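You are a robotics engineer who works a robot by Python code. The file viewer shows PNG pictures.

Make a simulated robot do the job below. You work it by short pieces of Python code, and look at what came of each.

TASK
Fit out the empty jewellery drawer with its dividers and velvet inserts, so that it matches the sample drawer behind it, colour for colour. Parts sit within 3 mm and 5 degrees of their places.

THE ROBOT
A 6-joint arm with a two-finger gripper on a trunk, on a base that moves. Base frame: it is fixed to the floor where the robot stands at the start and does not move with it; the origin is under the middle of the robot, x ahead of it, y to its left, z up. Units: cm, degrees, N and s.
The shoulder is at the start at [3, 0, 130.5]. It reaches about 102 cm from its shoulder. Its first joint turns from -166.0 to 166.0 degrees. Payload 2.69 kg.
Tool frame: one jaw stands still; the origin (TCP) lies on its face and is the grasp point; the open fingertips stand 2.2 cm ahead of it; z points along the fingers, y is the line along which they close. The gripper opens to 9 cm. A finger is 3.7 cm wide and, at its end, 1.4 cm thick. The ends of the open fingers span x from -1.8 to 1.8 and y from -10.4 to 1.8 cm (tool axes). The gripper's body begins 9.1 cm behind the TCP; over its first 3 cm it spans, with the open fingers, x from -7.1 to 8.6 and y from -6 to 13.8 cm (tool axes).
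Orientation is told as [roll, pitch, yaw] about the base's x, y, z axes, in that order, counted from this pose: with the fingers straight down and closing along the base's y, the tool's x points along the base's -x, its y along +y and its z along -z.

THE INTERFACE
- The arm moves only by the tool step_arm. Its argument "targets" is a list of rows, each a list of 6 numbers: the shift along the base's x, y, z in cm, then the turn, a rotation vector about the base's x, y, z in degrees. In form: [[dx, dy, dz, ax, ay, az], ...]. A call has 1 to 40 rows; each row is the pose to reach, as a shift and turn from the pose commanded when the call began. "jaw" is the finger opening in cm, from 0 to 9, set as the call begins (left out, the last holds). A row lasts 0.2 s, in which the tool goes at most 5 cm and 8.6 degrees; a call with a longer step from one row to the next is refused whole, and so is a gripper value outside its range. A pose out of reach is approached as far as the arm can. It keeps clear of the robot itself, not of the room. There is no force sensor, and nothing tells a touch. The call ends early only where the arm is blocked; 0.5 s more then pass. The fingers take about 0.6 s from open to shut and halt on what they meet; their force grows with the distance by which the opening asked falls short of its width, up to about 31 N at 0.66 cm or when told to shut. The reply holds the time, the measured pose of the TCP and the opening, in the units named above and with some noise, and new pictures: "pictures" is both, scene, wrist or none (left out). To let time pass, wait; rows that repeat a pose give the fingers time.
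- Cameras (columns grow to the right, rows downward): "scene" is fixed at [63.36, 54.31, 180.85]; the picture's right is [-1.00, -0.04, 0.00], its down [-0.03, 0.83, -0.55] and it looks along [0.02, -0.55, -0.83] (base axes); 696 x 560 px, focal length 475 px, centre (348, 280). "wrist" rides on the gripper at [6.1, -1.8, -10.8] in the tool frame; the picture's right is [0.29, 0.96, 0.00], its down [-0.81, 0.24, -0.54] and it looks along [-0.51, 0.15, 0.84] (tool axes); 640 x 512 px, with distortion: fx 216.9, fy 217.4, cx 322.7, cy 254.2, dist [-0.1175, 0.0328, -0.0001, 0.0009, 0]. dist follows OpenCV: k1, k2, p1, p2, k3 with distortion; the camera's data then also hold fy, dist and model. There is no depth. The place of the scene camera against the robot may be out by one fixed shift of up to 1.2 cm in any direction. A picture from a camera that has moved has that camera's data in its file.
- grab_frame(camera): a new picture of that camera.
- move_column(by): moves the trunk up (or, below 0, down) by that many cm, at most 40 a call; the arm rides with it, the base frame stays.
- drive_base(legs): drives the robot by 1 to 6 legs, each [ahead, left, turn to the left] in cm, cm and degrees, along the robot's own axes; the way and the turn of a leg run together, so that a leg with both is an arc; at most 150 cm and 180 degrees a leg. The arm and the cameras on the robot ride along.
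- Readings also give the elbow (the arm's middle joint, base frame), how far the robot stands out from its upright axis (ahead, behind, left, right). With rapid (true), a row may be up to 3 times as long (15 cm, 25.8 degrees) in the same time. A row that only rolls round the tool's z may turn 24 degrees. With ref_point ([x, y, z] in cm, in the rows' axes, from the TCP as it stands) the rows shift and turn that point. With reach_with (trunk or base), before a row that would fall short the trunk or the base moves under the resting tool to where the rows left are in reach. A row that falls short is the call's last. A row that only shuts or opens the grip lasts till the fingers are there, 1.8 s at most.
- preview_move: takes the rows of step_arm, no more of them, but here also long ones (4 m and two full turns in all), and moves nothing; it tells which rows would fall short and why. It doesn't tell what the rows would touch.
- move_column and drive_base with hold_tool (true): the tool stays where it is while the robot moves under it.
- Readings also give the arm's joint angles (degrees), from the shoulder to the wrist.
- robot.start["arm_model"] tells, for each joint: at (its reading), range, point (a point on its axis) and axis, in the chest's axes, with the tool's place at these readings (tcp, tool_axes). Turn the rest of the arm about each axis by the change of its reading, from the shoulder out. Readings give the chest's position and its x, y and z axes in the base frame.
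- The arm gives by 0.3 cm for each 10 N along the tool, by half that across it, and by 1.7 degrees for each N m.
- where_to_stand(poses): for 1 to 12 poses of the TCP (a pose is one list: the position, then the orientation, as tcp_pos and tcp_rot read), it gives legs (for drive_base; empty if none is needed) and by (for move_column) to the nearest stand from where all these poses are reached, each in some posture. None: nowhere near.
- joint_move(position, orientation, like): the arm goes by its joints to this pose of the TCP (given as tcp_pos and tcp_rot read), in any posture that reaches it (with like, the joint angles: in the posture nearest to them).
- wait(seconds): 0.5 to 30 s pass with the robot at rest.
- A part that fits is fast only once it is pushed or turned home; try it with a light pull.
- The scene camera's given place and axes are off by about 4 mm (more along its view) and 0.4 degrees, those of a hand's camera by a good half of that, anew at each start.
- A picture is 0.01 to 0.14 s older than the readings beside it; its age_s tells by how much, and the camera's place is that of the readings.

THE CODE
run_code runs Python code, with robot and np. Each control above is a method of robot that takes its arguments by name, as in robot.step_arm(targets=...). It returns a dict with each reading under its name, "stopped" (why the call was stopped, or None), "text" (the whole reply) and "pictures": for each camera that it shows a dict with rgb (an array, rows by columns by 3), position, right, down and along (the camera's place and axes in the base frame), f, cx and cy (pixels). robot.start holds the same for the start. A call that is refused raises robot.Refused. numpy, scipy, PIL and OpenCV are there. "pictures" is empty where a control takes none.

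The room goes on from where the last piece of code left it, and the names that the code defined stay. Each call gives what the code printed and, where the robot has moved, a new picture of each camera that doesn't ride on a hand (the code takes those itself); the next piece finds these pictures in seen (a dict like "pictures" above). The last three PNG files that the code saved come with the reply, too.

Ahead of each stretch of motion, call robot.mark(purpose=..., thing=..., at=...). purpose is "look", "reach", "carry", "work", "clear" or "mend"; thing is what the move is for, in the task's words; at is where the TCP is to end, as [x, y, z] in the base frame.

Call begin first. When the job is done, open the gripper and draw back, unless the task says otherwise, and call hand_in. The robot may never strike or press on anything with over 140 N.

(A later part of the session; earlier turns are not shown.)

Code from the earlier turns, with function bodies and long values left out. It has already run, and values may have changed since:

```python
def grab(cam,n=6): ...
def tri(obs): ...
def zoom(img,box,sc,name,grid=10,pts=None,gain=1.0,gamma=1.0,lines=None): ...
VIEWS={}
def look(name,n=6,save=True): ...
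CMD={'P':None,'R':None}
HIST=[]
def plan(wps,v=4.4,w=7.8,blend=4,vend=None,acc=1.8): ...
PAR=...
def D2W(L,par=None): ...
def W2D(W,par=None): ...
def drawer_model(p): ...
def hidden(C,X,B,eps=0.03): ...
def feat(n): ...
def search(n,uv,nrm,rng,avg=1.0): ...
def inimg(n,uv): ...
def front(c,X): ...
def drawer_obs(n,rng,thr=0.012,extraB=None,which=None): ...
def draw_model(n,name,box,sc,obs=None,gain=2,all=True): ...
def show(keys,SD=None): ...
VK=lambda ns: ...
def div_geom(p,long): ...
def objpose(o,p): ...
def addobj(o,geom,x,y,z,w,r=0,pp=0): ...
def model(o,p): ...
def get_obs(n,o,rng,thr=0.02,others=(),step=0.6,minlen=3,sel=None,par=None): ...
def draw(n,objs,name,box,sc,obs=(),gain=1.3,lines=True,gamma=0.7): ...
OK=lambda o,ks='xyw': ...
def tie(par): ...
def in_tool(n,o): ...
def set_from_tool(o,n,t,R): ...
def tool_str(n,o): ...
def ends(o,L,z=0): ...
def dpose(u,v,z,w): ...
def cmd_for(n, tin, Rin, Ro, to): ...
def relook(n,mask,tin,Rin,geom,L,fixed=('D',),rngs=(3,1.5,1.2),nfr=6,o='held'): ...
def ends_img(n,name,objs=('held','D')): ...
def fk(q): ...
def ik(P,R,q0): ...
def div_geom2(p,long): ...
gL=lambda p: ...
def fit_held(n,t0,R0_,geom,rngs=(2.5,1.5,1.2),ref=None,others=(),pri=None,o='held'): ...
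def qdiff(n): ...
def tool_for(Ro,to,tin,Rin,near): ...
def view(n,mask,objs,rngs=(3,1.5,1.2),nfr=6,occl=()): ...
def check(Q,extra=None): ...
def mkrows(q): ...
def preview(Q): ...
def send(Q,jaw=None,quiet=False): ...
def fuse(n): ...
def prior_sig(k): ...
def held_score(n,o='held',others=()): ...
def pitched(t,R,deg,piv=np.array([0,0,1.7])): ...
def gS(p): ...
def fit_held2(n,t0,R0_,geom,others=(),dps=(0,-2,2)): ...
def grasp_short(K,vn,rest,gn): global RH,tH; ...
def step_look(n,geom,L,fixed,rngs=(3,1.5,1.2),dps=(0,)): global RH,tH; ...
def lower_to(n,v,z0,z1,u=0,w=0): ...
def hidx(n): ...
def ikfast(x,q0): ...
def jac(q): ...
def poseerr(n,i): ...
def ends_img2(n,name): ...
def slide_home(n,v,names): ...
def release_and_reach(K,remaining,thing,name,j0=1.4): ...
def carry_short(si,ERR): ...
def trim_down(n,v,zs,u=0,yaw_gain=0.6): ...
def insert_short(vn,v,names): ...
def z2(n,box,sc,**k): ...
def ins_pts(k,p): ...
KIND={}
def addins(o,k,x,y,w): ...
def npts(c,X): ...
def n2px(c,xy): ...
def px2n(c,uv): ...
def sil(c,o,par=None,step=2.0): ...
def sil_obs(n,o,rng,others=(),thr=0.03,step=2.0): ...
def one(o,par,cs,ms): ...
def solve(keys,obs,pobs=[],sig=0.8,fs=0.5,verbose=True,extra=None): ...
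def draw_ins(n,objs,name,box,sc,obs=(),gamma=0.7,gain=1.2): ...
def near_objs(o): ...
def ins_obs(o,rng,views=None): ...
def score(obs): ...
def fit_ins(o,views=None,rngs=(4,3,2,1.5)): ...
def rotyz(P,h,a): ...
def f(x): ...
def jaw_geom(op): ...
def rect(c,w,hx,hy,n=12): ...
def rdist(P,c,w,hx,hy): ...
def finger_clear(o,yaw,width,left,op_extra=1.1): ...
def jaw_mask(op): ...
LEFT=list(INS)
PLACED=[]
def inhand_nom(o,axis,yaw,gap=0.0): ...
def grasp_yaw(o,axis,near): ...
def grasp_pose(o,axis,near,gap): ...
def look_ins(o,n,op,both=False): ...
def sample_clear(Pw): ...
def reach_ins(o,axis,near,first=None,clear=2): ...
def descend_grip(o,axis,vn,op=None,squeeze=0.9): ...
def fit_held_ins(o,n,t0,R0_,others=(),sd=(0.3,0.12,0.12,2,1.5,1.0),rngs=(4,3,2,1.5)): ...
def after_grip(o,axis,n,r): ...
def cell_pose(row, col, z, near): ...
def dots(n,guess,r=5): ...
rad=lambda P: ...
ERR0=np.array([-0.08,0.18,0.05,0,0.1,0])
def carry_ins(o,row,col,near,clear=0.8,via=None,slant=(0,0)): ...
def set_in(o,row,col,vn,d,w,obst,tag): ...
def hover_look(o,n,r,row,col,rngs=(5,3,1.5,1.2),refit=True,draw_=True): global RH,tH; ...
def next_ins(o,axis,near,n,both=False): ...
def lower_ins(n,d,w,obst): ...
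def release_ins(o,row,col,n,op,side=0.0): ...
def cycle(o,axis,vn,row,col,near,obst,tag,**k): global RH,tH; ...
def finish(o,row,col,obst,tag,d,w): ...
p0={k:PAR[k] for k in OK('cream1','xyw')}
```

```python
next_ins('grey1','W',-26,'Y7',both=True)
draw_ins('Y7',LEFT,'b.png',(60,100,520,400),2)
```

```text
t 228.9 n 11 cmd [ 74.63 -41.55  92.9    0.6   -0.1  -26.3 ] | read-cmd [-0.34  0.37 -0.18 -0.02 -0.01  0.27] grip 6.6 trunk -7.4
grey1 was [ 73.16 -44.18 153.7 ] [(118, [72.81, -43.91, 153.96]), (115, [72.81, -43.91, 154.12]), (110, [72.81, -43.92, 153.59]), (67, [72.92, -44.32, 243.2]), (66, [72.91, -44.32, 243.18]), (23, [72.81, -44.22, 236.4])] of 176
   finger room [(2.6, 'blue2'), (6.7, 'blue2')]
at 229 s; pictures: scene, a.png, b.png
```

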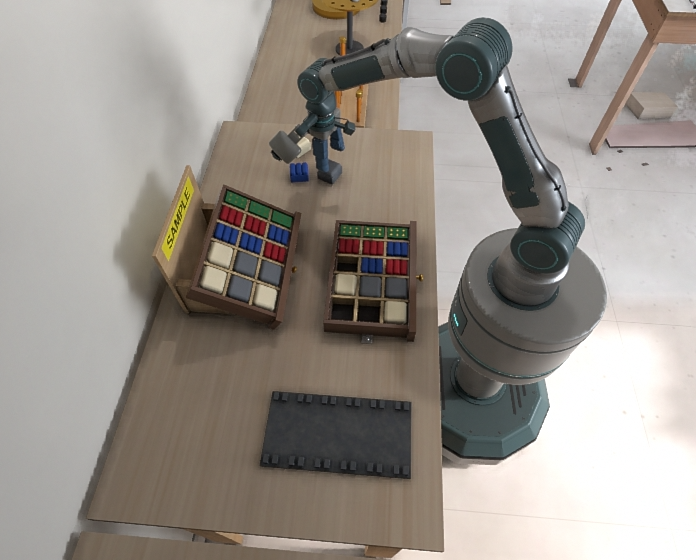

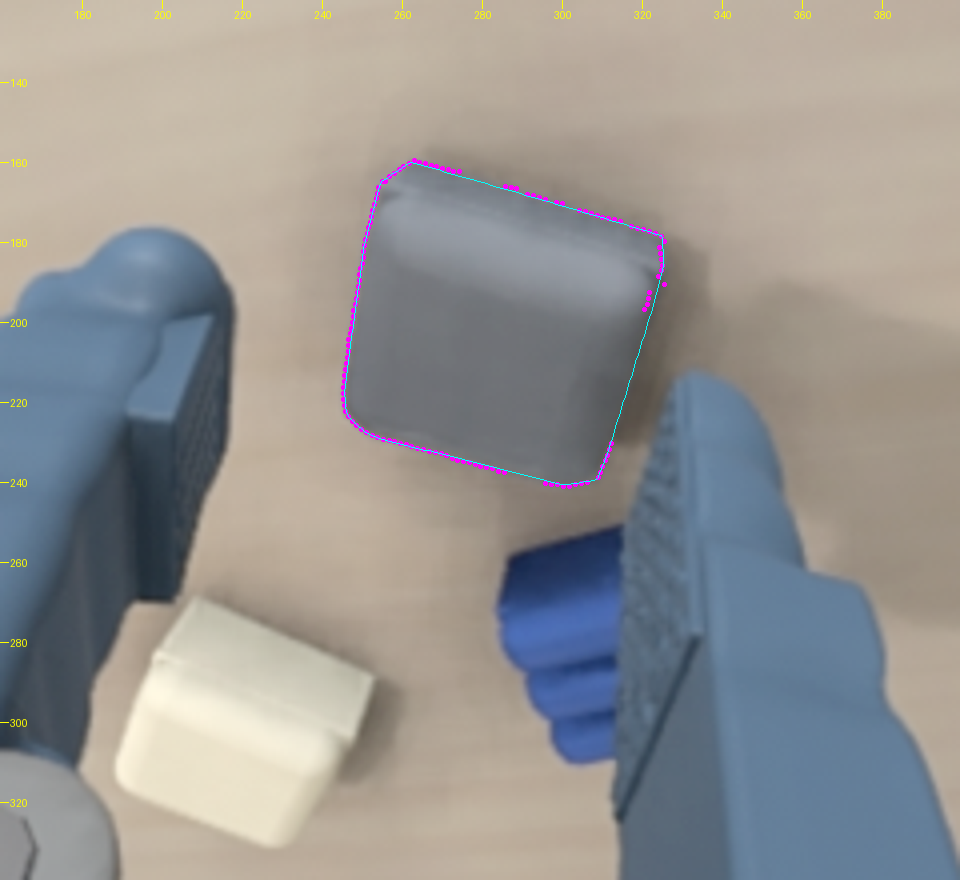

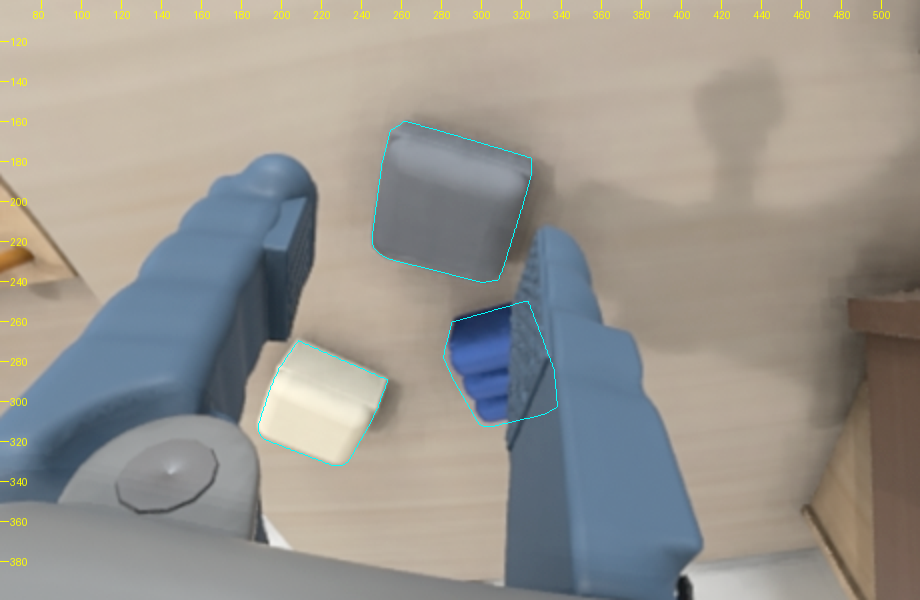

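```python
cycle('grey1','W','Y7',4,1,-2,89.1,'Y8')
```

```text
t 229.8 n 3 cmd [ 74.48 -41.69  89.12   0.6    0.   -26.3 ] | read-cmd [-0.08  0.21 -0.05  0.   -0.08  0.14] grip 6.6 trunk -7.4
t 230.4 n 1 cmd [ 74.48 -41.69  89.12   0.6    0.   -26.3 ] | read-cmd [-0.21  0.22  0.06  0.05 -0.08  0.26] grip 5.47 trunk -7.4
Y8g held: t [ 0.09 -2.83  4.57] dt [ 0.09  0.   -0.07] drot [-0.11  0.28 -0.22] score 95/133 sd [0.04 0.04 0.05 0.55 1.13 1.37]
t 234.4 n 15 cmd [61.43  4.17 94.02  0.49 -0.28 -2.14] | read-cmd [-0.37  0.05  0.06 -0.01  0.22 -0.03] grip 5.47 trunk -7.4
Y8h view n 358 med 0.21 shift [ 0.06  0.01 -0.02 -0.03 -0.04  0.01] err [-0.3   0.07  0.04  0.14  0.11 -0.02]
Y8h held: t [ 0.14 -2.79  4.5 ] dt [ 0.05  0.04 -0.07] drot [-0.58  0.49  0.31] score 116/134 sd [0.04 0.03 0.06 0.44 0.8  1.14]
   OFF u,v,z [-0.21 -0.09 89.54] yaw -0.32 tilt [ 0.57 -0.74]
t 235.6 n 4 cmd [61.58  4.25 91.87  0.49 -0.28 -2.14] | read-cmd [-0.15  0.15  0.15 -0.05  0.13 -0.05] grip 5.47 trunk -7.4
Y8i view n 300 med 0.17 shift [ 0.03 -0.06 -0.06  0.04  0.01  0.02] err [-0.12  0.09  0.09  0.14  0.09 -0.04]
   OFF u,v,z [ 0.12  0.03 87.43] yaw -0.34 tilt [ 0.55 -0.74]
   sink error 0.04 top-face match 0.99 side 0.04
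t 236.2 n 1 cmd [61.58  4.25 91.87  0.49 -0.28 -2.14] | read-cmd [-0.16  0.13  0.12 -0.06  0.2  -0.05] grip 6.2 trunk -7.4
at 236 s; pictures: scene, a.png, c.png, b.png
```

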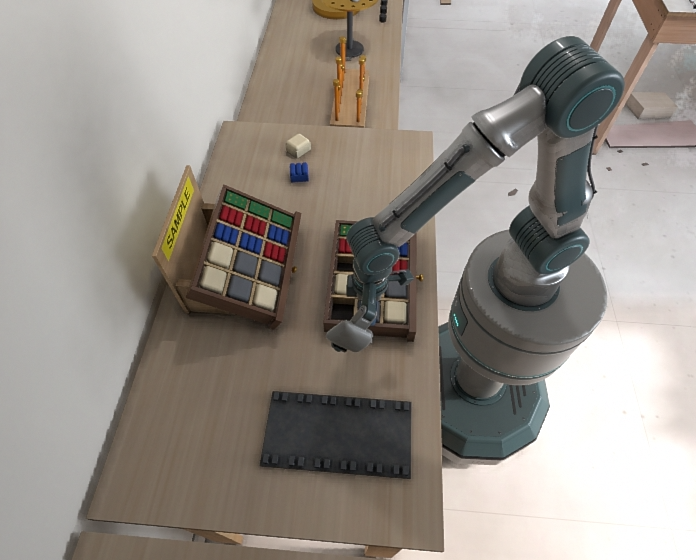

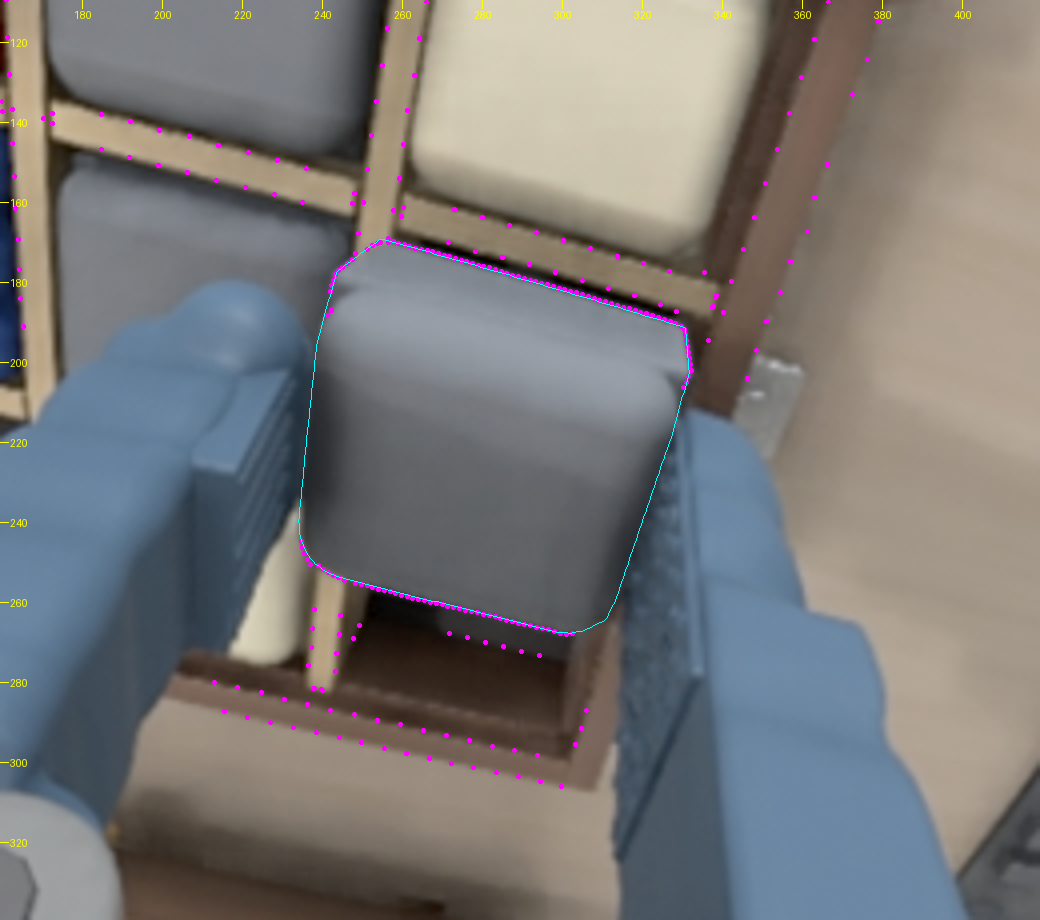

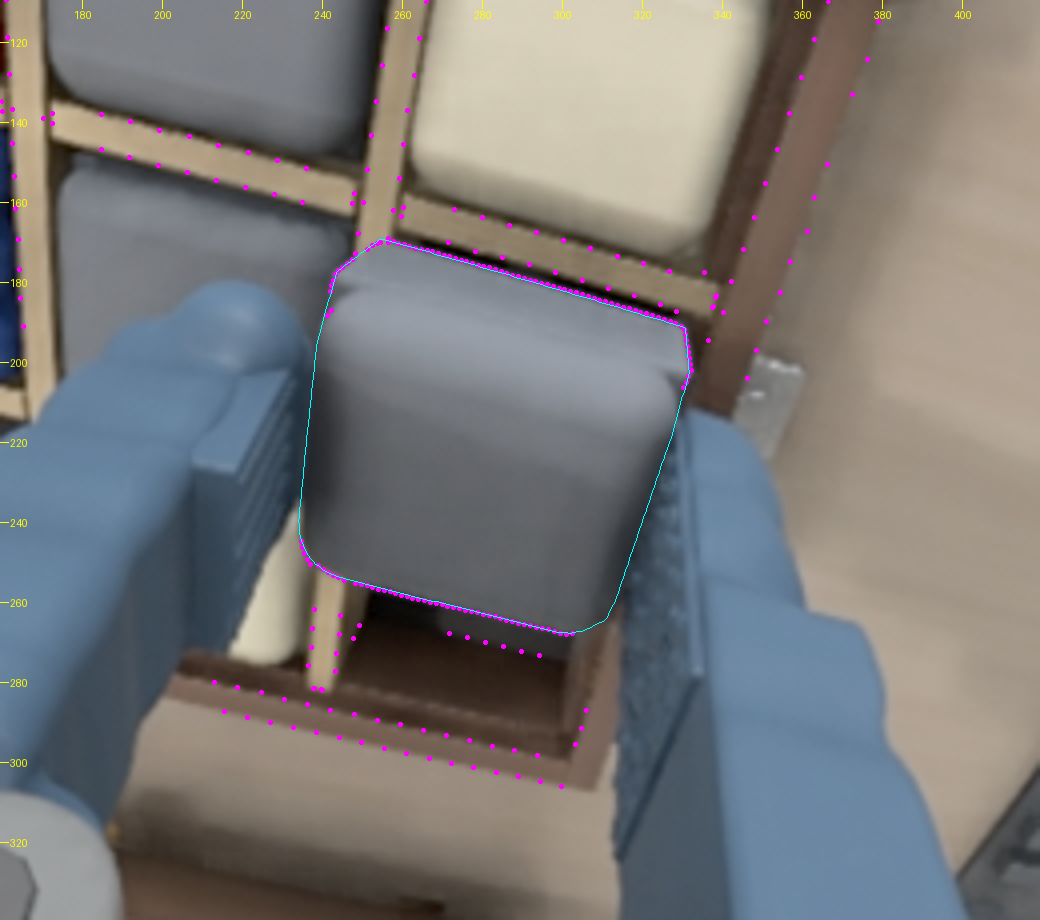

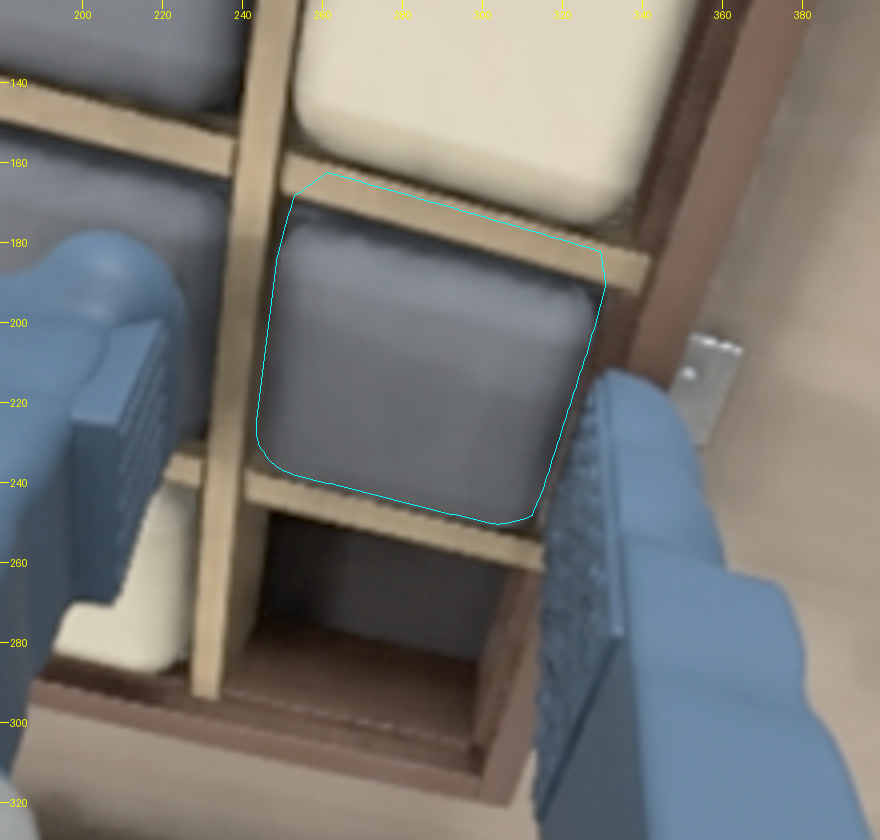

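```python
s,ob,SD=fit_ins('blue2',views=['B7','Y7','R7'],rngs=(5,3,2,1.5)); print(s,np.round([PAR[k] for k in OK('blue2','xyw')],2))
g,_,_=grasp_pose('blue2','W',9,0.35); pre=g-ERR0; pre[2]=92.9
q=np.r_[CMD['P'],CMD['rpy']]; b=q.copy(); b[2]=94.6; c=pre.copy(); c[2]=94.8; d=(b-c)[:2]; c[:2]+=d/np.linalg.norm(d)*1.5
Q=plan([b,c,pre],blend=[2.4,2]); print(len(Q),np.round(pre,1),check(Q),check([g]),preview(Q))
print([round(check([x]),1) for x in Q])
```

```text
115.9474042296338 [ 81.62 -43.28   7.99]
14 [ 81.4 -41.   92.9   0.6  -0.1   8. ] 2.7152598967992834 3.1853399906639415 every row is in reach
[np.float64(15.7), np.float64(14.6), np.float64(12.6), np.float64(10.7), np.float64(8.7), np.float64(6.8), np.float64(5.0), np.float64(4.1), np.float64(2.7), np.float64(3.3), np.float64(6.7), np.float64(9.1), np.float64(7.8), np.float64(6.8)]
at 236 s; pictures: scene
```

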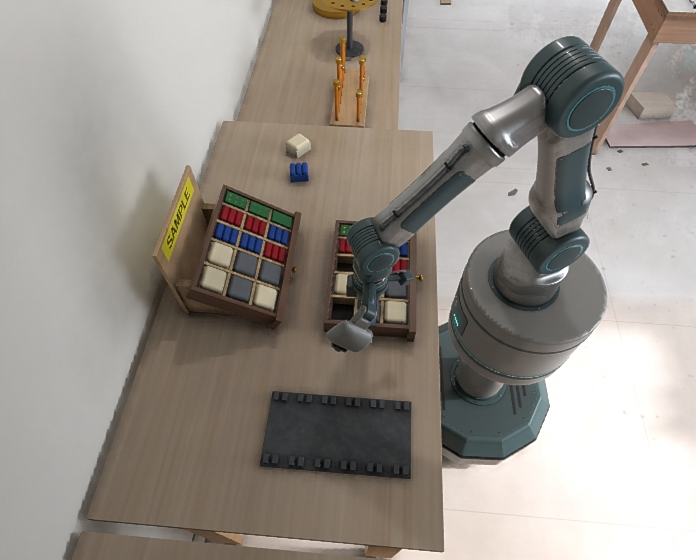

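```python
c=pre.copy(); c[2]=94.8; v=(b+c)/2; v[:3]=[72.0,-29,95.0]; v[3:]=b[3:]+0.7*(c[3:]-b[3:]); d=(v-c)[:2]; c[:2]+=d/np.linalg.norm(d)*1.5
Q=plan([b,v,c,pre],blend=[2.4,7,2]); cl=[round(float(check([x])),1) for x in Q]; pv=preview(Q); print(len(Q),cl,pv)
assert min(cl)>3.5 and 'every' in pv
robot.mark(purpose='reach',thing='blue velvet insert',at=[float(x) for x in g[:3]])
r=send(Q,jaw=PAR['rW']+1.1); look_ins('blue2','B9',r['grip_width'])
print([(round(float(a),1),b_) for a,b_ in finger_clear('blue2',grasp_yaw('blue2','W',8),PAR['rW'],LEFT)])
draw_ins('B9',LEFT,'b.png',(60,60,640,420),2)
```

```text
14 [15.8, 14.9, 13.4, 11.9, 10.3, 8.8, 7.4, 6.7, 5.1, 5.1, 7.7, 9.4, 7.9, 6.8] every row is in reach
t 240.1 n 14 cmd [ 81.35 -40.96  92.9    0.6   -0.1    7.99] | read-cmd [-0.18  0.26 -0.01 -0.11  0.1  -0.01] grip 5.4 trunk -7.4
blue2 was [ 81.62 -43.28   7.99] [(130, [81.76, -43.2, 7.17]), (130, [81.76, -43.2, 7.17]), (130, [81.75, -43.19, 8.25])] of 157
[(10.0, 'cream1'), (2.2, 'cream1')]
at 240 s; pictures: scene, a.png, b.png
```

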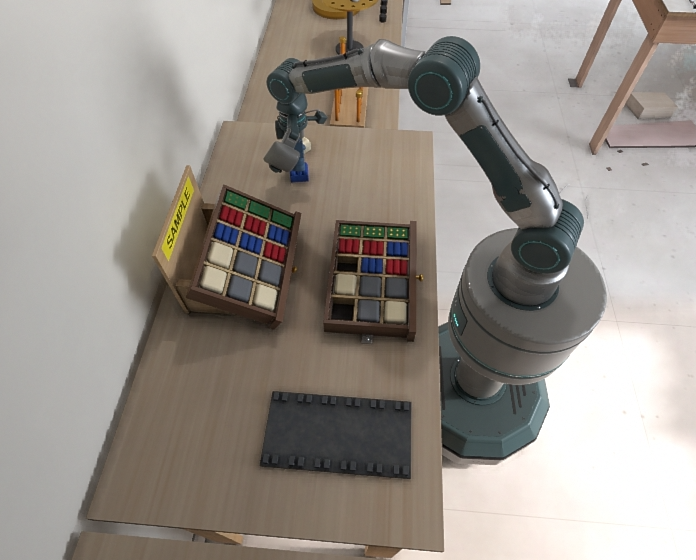

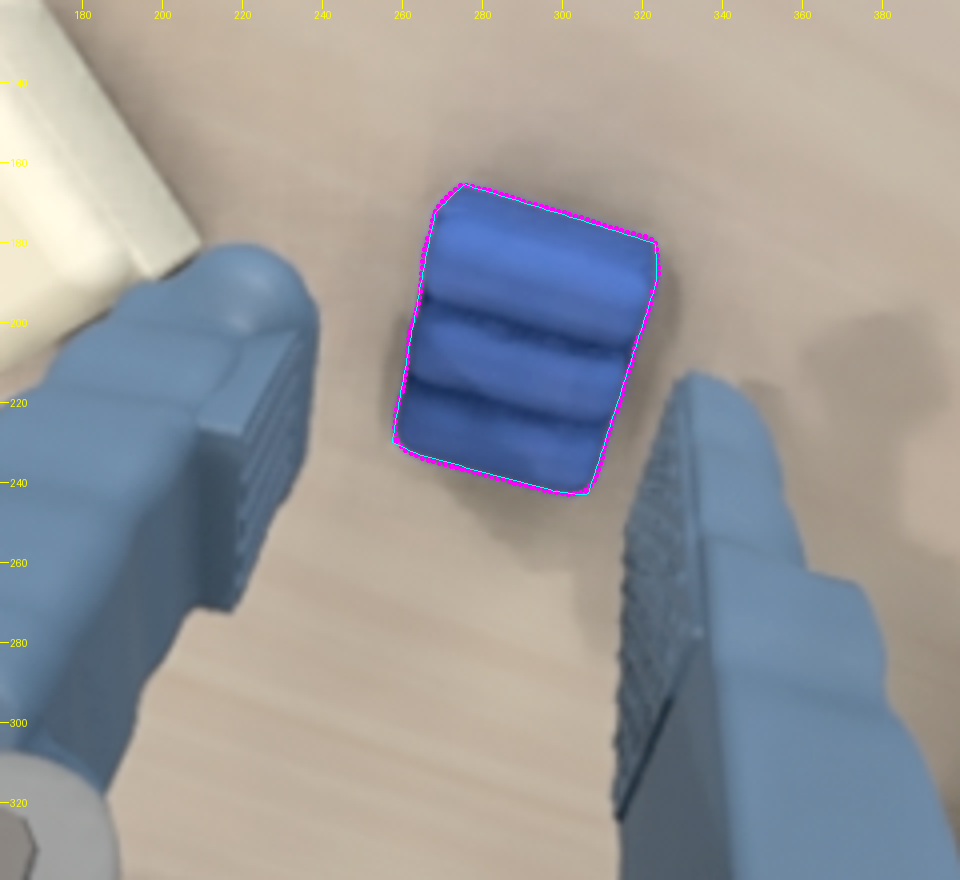

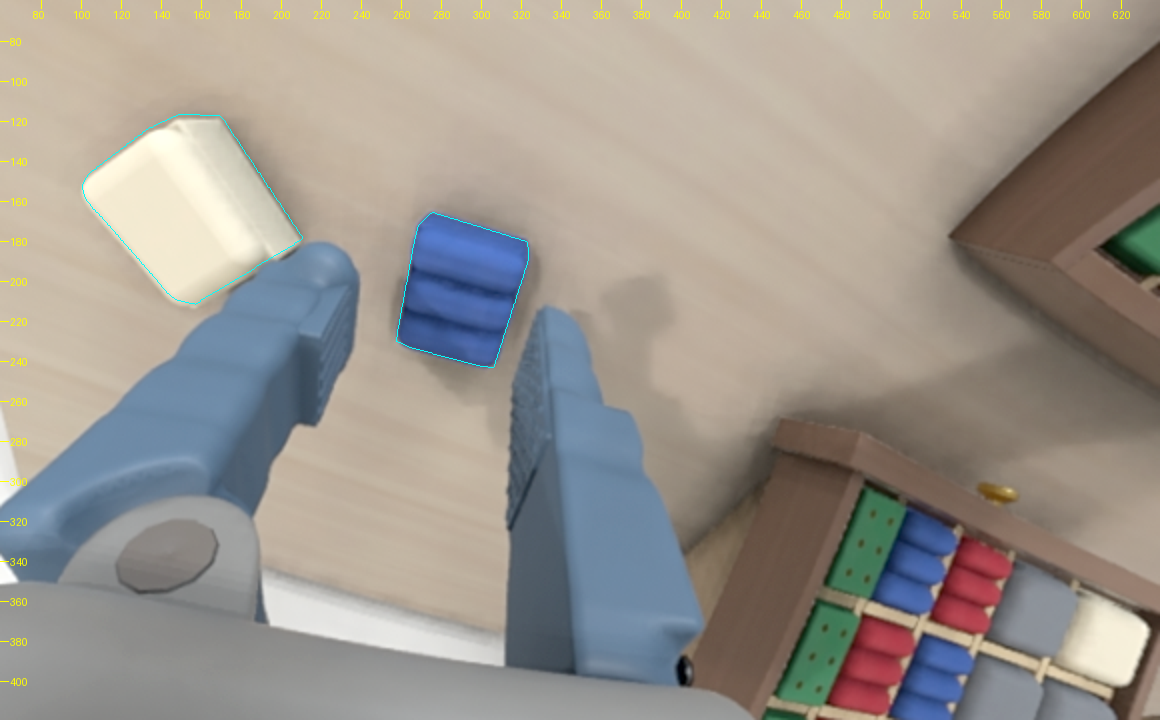

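```python
cycle('blue2','W','B9',2,2,-2,89.1,'B10',via=np.array([69.5,-30,96.0,0.6,0,1.5]),clear=2.5)
```

```text
t 241.1 n 3 cmd [ 81.56 -41.24  88.72   0.6    0.     7.19] | read-cmd [-0.2   0.26 -0.02 -0.    0.09  0.33] grip 5.4 trunk -7.4
t 241.6 n 1 cmd [ 81.56 -41.24  88.72   0.6    0.     7.19] | read-cmd [-0.2   0.27  0.03  0.08  0.11  0.33] grip 4.28 trunk -7.4
B10g held: t [-0.05 -2.18  4.1 ] dt [-0.05  0.03 -0.15] drot [-0.82  0.27  0.11] score 96/107 sd [0.04 0.04 0.07 0.54 0.95 1.3 ]
t 245.4 n 13 cmd [66.72 -8.96 93.53 -0.22 -0.27 -1.81] | read-cmd [-0.22  0.19  0.08  0.07 -0.08  0.14] grip 4.28 trunk -7.4
B10h view n 537 med 0.15 shift [ 0.02  0.03 -0.02  0.14 -0.03  0.08] err [-0.21  0.21  0.06  0.16 -0.17  0.22]
B10h held: t [ 0.02 -2.19  4.01] dt [ 0.07 -0.01 -0.1 ] drot [ 0.62  0.62 -0.35] score 97/107 sd [0.04 0.03 0.06 0.44 0.77 1.21]
   OFF u,v,z [-0.11  0.01 89.58] yaw 0.56 tilt [0.46 0.46]
t 246.5 n 4 cmd [66.79 -8.94 91.78 -0.22 -0.27 -1.81] | read-cmd [-0.12  0.22 -0.18  0.07 -0.08  0.32] grip 4.28 trunk -7.4
B10i view n 485 med 0.12 shift [ 0.   -0.03  0.04  0.04 -0.02 -0.06] err [-0.12  0.19 -0.14  0.17 -0.15  0.26]
   OFF u,v,z [ 0.06  0.01 87.63] yaw 0.60 tilt [0.48 0.44]
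   sink error -0.20 top-face match 1.00 side 0.01
t 247.3 n 1 cmd [66.79 -8.94 91.78 -0.22 -0.27 -1.81] | read-cmd [-0.14  0.23 -0.16  0.07 -0.08  0.32] grip 5.01 trunk -7.4
at 247 s; pictures: scene, a.png, c.png, b.png
```

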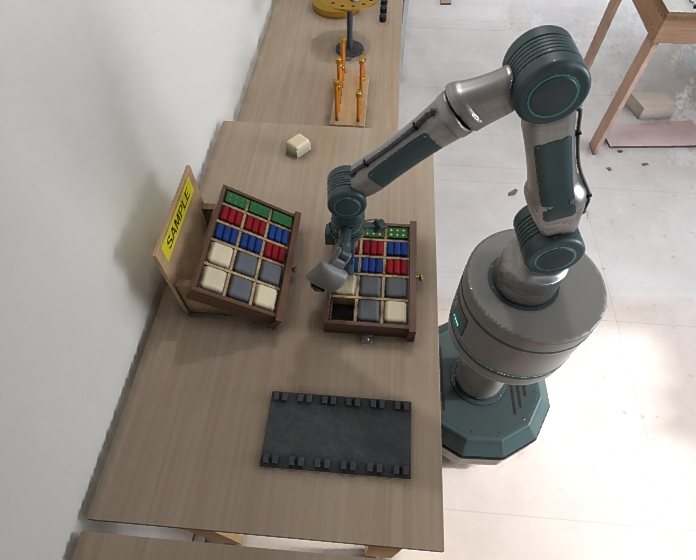

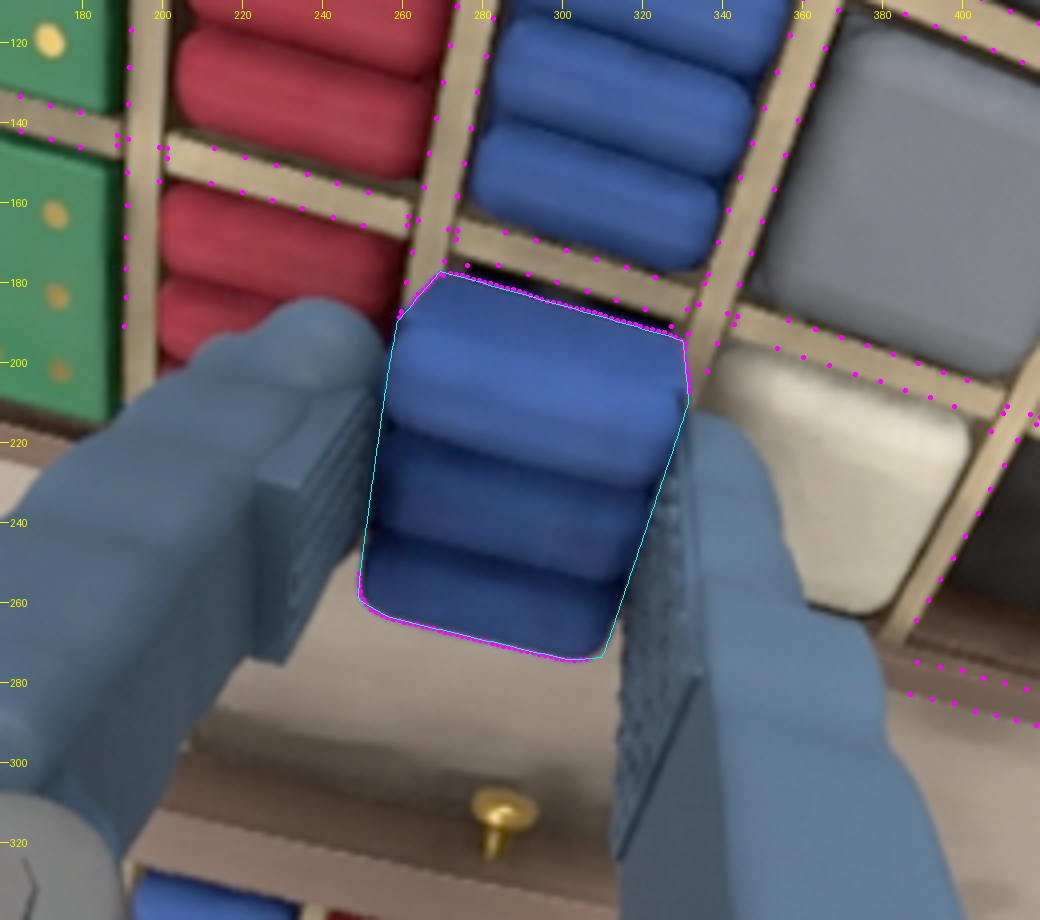

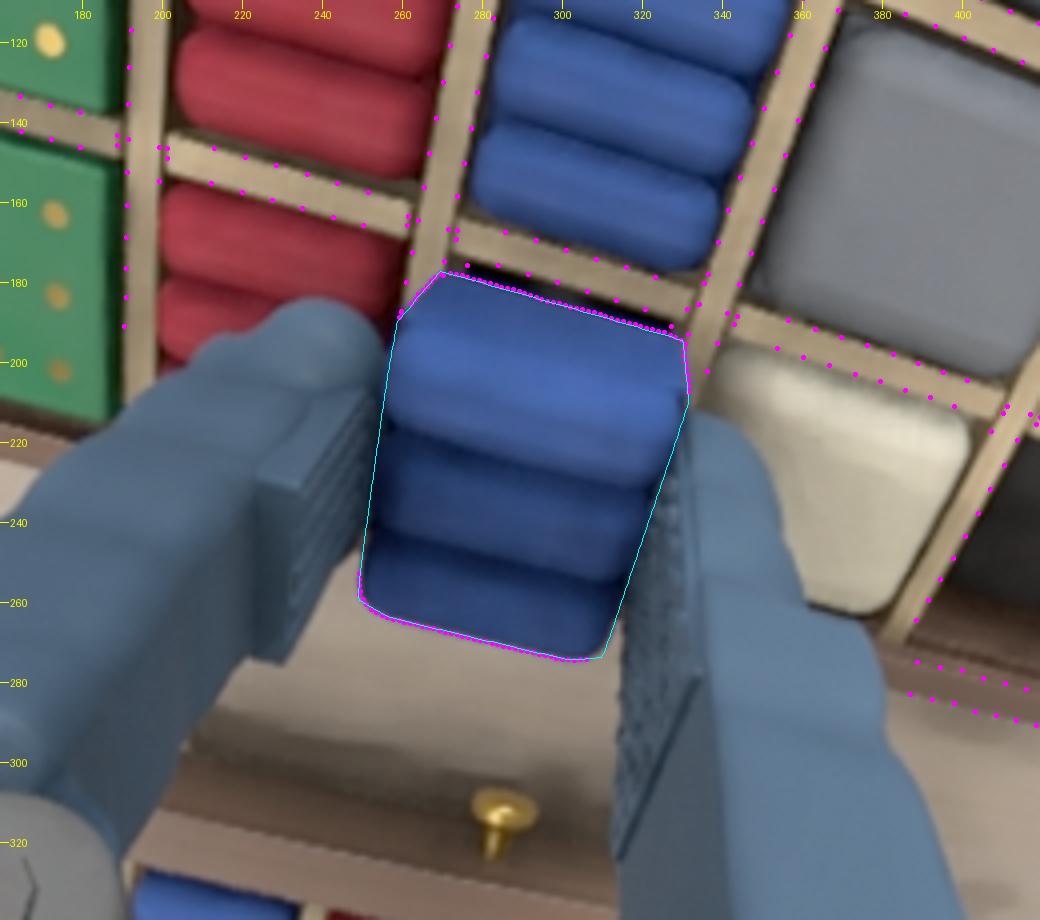

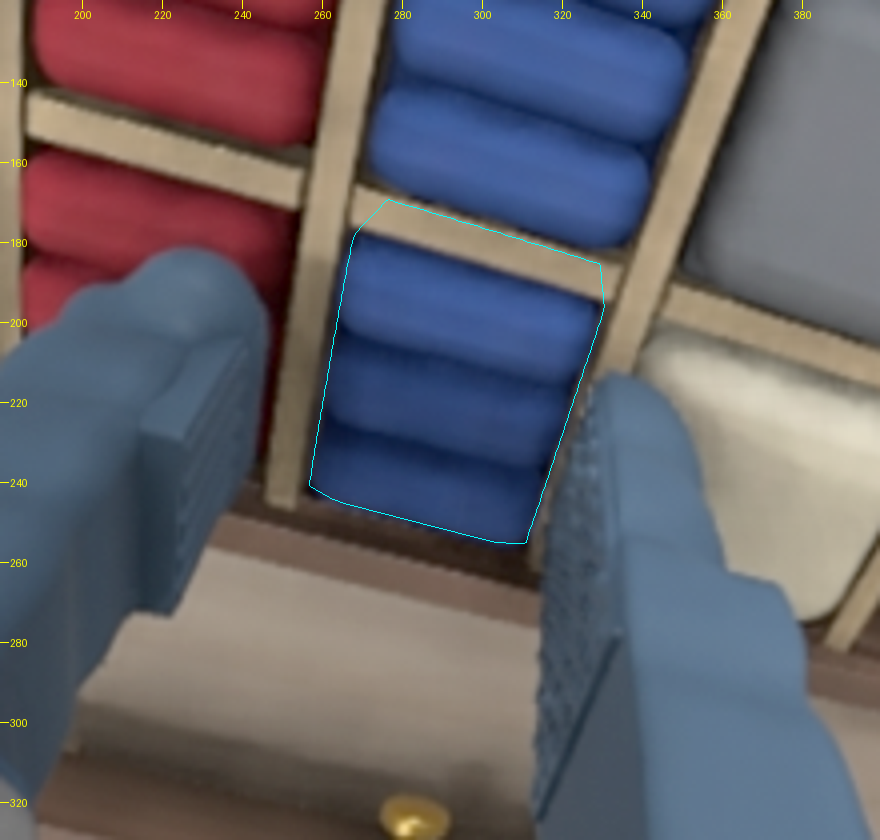

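```python
s,ob,SD=fit_ins('cream1',views=['B9','Y7','R7'],rngs=(5,3,2,1.5)); print(s,np.round([PAR[k] for k in OK('cream1','xyw')],2))
g,_,_=grasp_pose('cream1','W',-40,0.35); pre=g-ERR0; pre[2]=92.9
q=np.r_[CMD['P'],CMD['rpy']]; b=q.copy(); b[2]=94.6
c=pre.copy(); c[2]=94.8; v=(b+c)/2; v[:3]=[71.0,-33,95.2]; v[3:]=b[3:]+0.35*(c[3:]-b[3:]); d=(v-c)[:2]; c[:2]+=d/np.linalg.norm(d)*1.5
Q=plan([b,v,c,pre],blend=[2.4,8,2]); cl=[round(float(check([x])),1) for x in Q]; pv=preview(Q); print(len(Q),cl,pv,np.round(pre,1))
assert min(cl)>3.5 and 'every' in pv
robot.mark(purpose='reach',thing='cream velvet insert',at=[float(x) for x in g[:3]])
r=send(Q,jaw=PAR['pW']+1.1); look_ins('cream1','C7',r['grip_width'],both=True)
print(HIST[-1]['j'])
```

```text
127.55205910424735 [ 83.04 -54.3  141.01]
14 [10.4, 9.9, 9.0, 8.1, 7.3, 6.4, 7.3, 9.3, 8.8, 10.5, 11.8, 11.8, 11.9, 11.8] every row is in reach [ 85.1 -52.   92.9   0.6  -0.1 -39. ]
t 251.3 n 14 cmd [ 85.09 -52.05  92.9    0.6   -0.1  -38.99] | read-cmd [-0.05  0.16 -0.06 -0.    0.34  0.12] grip 6.59 trunk -7.4
cream1 was [ 83.04 -54.3  141.01] [(150, [83.03, -54.41, 137.9]), (147, [83.04, -54.4, 139.34]), (139, [83.04, -54.41, 138.59]), (77, [83.46, -54.34, 229.06]), (36, [83.1, -53.96, 229.31]), (30, [83.11, -53.96, 229.92])] of 175
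[33.1, 56.3, 0.0, 44.3, 0.6, 79.4, 5.5]
at 251 s; pictures: scene, a.png
```

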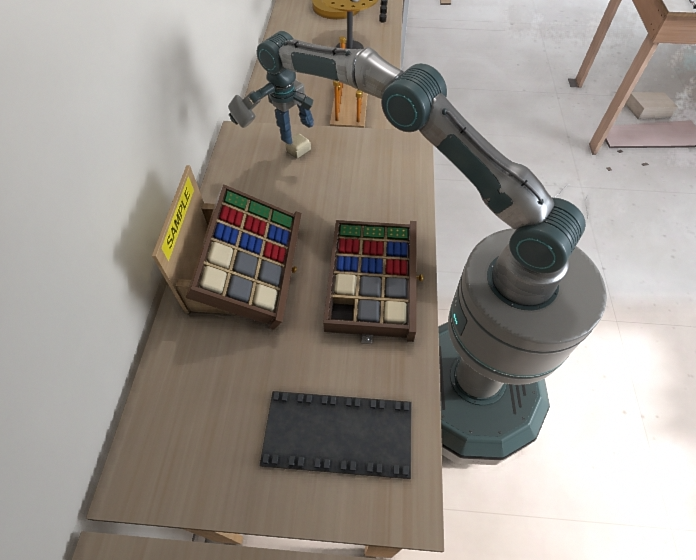

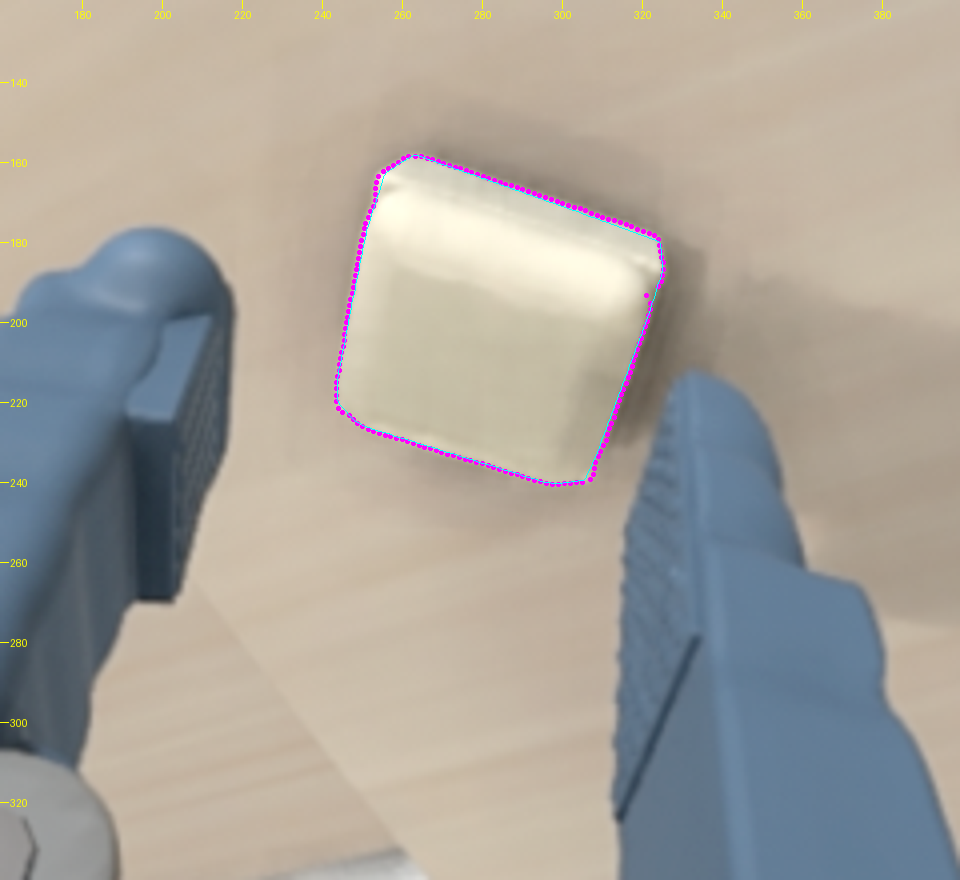

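```python
cycle('cream1','W','C7',4,2,-2,89.1,'C8',via=np.array([69.0,-32,96.0,0.6,0,-14]),clear=2.5)
```

```text
t 252.4 n 3 cmd [ 84.95 -52.31  89.02   0.6    0.   -42.22] | read-cmd [ 0.    0.34 -0.03 -0.38  0.2   0.15] grip 6.59 trunk -7.4
t 253.1 n 1 cmd [ 84.95 -52.31  89.02   0.6    0.   -42.22] | read-cmd [-0.14  0.32  0.06 -0.13  0.05  0.15] grip 5.5 trunk -7.4
C8g held: t [-0.1  -2.83  4.49] dt [-0.1  -0.01 -0.1 ] drot [-0.55  0.33  0.  ] score 117/130 sd [0.04 0.04 0.06 0.48 0.95 1.22]
t 257.9 n 18 cmd [67.09  4.02 93.92  0.05 -0.33 -1.92] | read-cmd [-0.04  0.25 -0.16  0.1   0.15 -0.24] grip 5.5 trunk -7.4
C8h view n 323 med 0.32 shift [-0.04  0.05 -0.    0.05  0.1   0.  ] err [-0.08  0.3  -0.17  0.19  0.16 -0.24]
C8h held: t [-0.06 -2.79  4.44] dt [ 0.05  0.05 -0.05] drot [-0.53  0.58  0.2 ] score 86/131 sd [0.05 0.03 0.08 0.46 1.01 1.13]
   OFF u,v,z [-0.01  0.16 89.3 ] yaw -0.43 tilt [ 0.71 -0.75]
t 259.0 n 4 cmd [67.09  3.94 92.03  0.05 -0.33 -1.92] | read-cmd [-0.13  0.16 -0.12  0.06  0.23 -0.19] grip 5.5 trunk -7.4
C8i view n 264 med 0.31 shift [-0.01  0.02 -0.02  0.01  0.08  0.02] err [-0.14  0.18 -0.14  0.08  0.22 -0.17]
   OFF u,v,z [-0.06 -0.06 87.45] yaw -0.36 tilt [ 0.77 -0.64]
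   sink error 0.03 top-face match 0.99 side -0.06
t 259.8 n 1 cmd [67.09  3.94 92.03  0.05 -0.33 -1.92] | read-cmd [-0.12  0.12  0.01 -0.06  0.18  0.24] grip 6.2 trunk -7.4
at 260 s; pictures: scene, a.png, c.png, b.png
```

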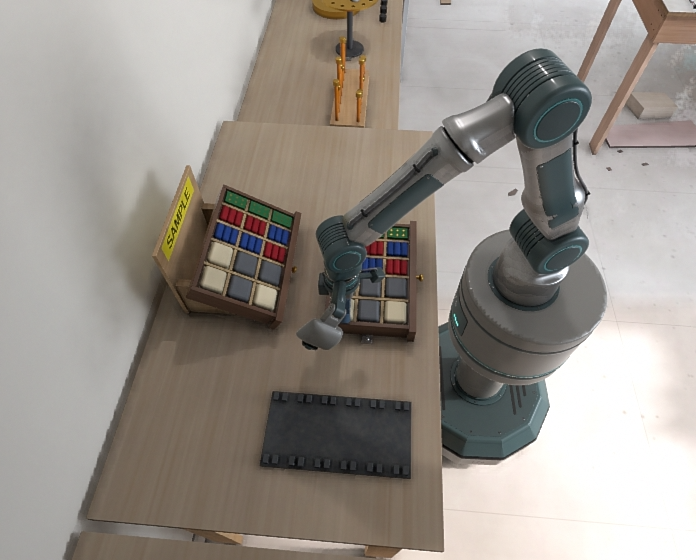

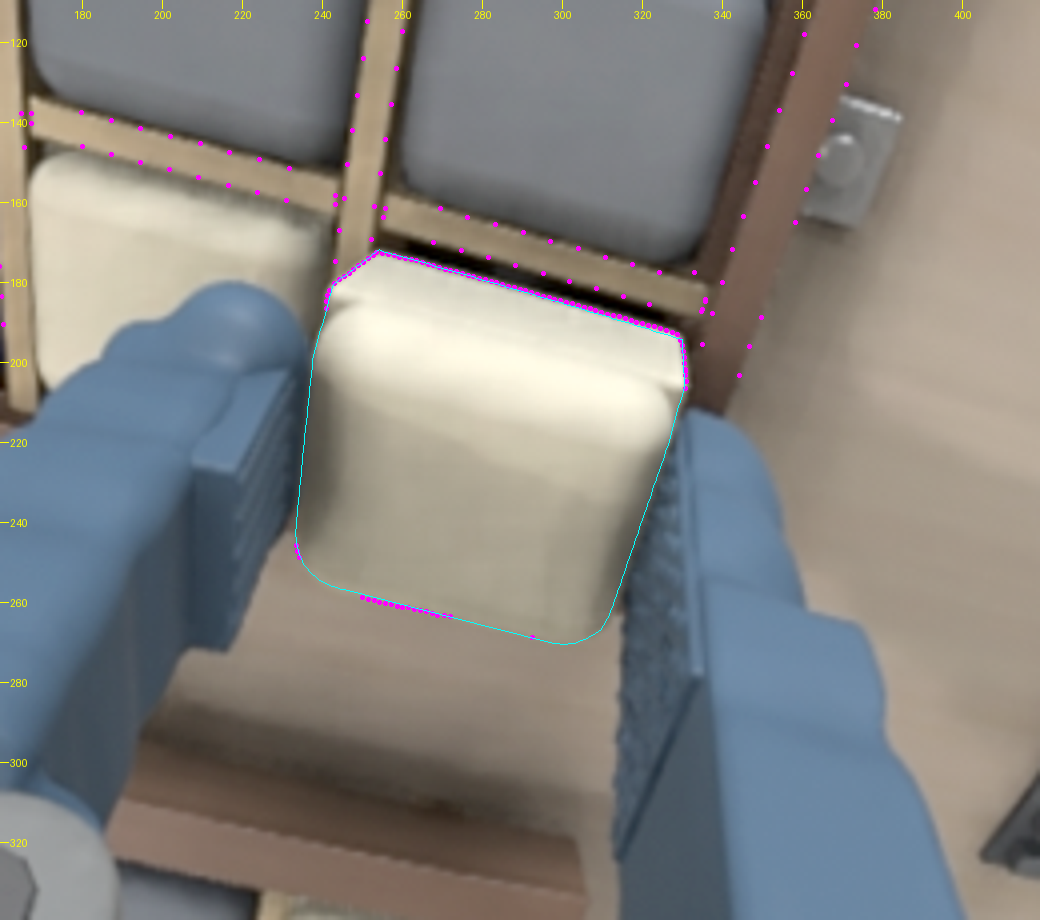

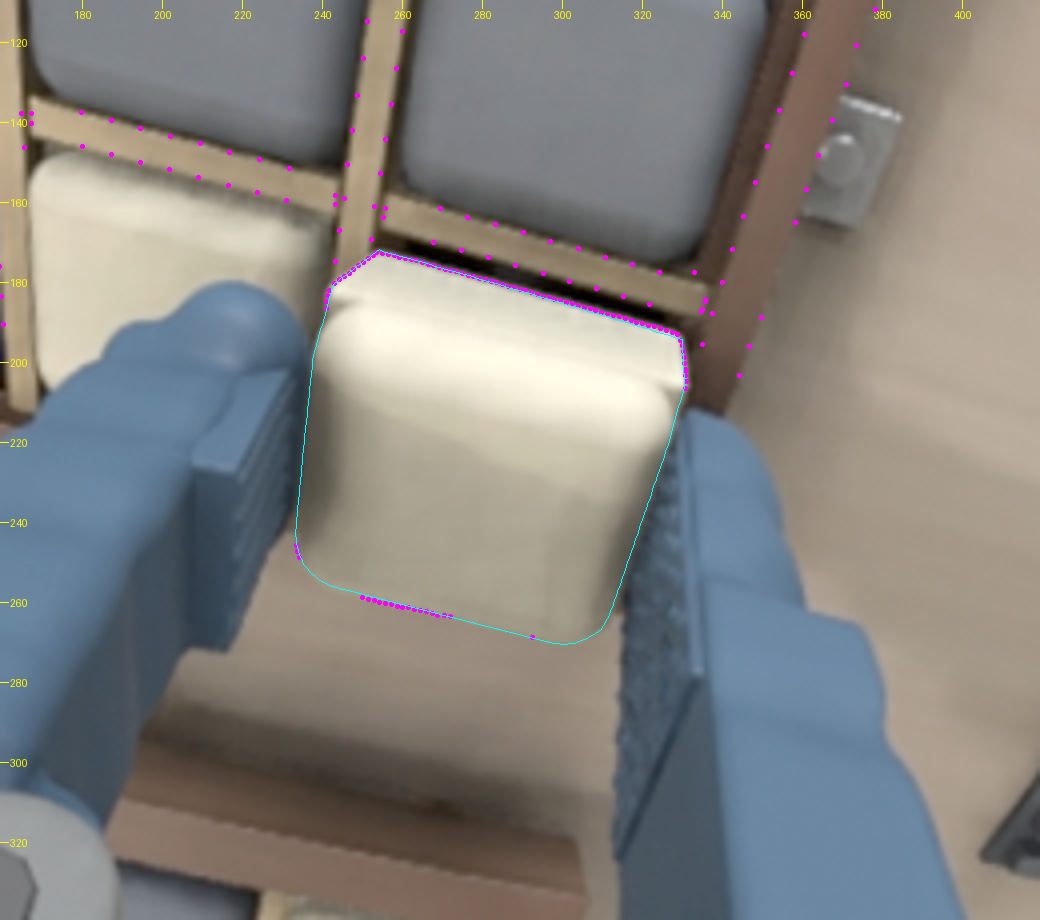

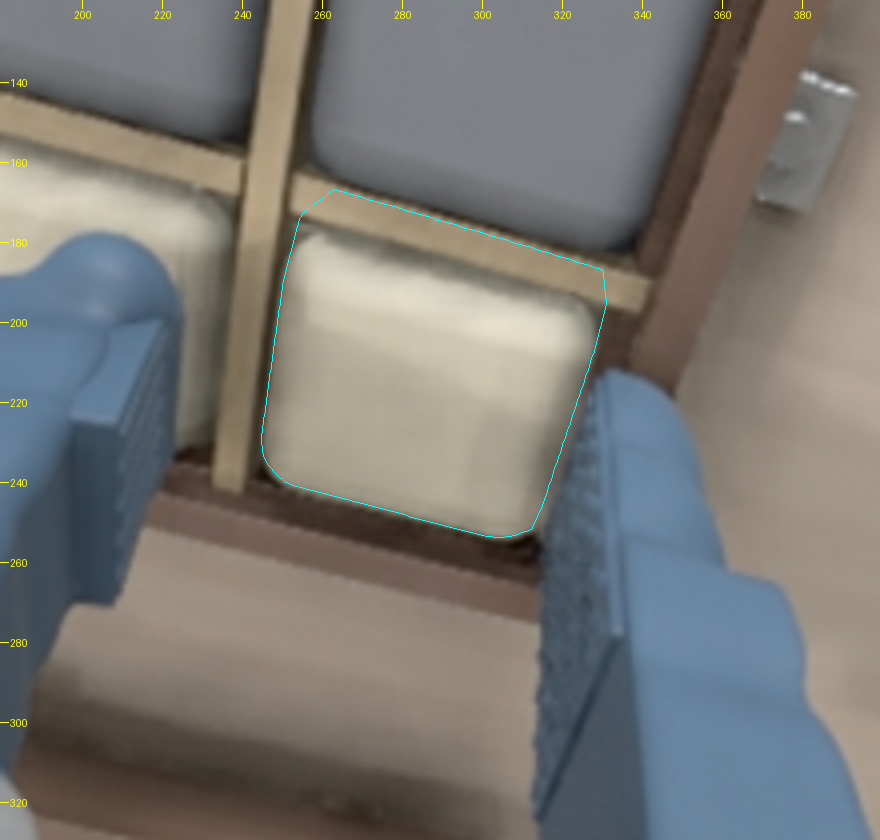

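```python
q=np.r_[CMD['P'],CMD['rpy']]; b=q.copy(); b[2]=99; b[0]-=0.5; e=np.array([46,8,106,0,0,-2.])
Q=plan([b,e],blend=[4]); pv=preview(Q); print(len(Q),check(Q),pv); assert 'every' in pv and check(Q)>3
robot.mark(purpose='clear',thing='jewellery drawer',at=[46.,8.,106.])
r=send(Q,jaw=7.0); print(HIST[-1]['j'])
VIEWS['S4']=grab('scene',12)
draw_ins('S4',PLACED,'a.png',(315,210,425,345),8)
zoom(VIEWS['S4']['rgb'],(170,175,430,345),5,'b.png',gamma=0.8,gain=1.1)
look('Z1',6,save=False); zoom(VIEWS['Z1']['rgb'],(0,60,420,420),3,'c.png',gamma=0.8,gain=1.1)
print(PLACED,LEFT)
```

```text
9 10.714431075054266 every row is in reach
t 262.1 n 9 cmd [ 46.   8. 106.   0.   0.  -2.] | read-cmd [-0.13  0.15 -0.28  0.   -0.24  0.29] grip 6.99 trunk -7.4
[-41.5, -13.7, 0.0, 127.5, -0.2, 66.2, 43.1]
['green3', 'red3', 'cream3', 'red2', 'grey3', 'grey2', 'blue3', 'green1', 'green2', 'cream2', 'red1', 'blue1', 'grey1', 'blue2', 'cream1'] []
at 262 s; pictures: scene, a.png, b.png, c.png
```

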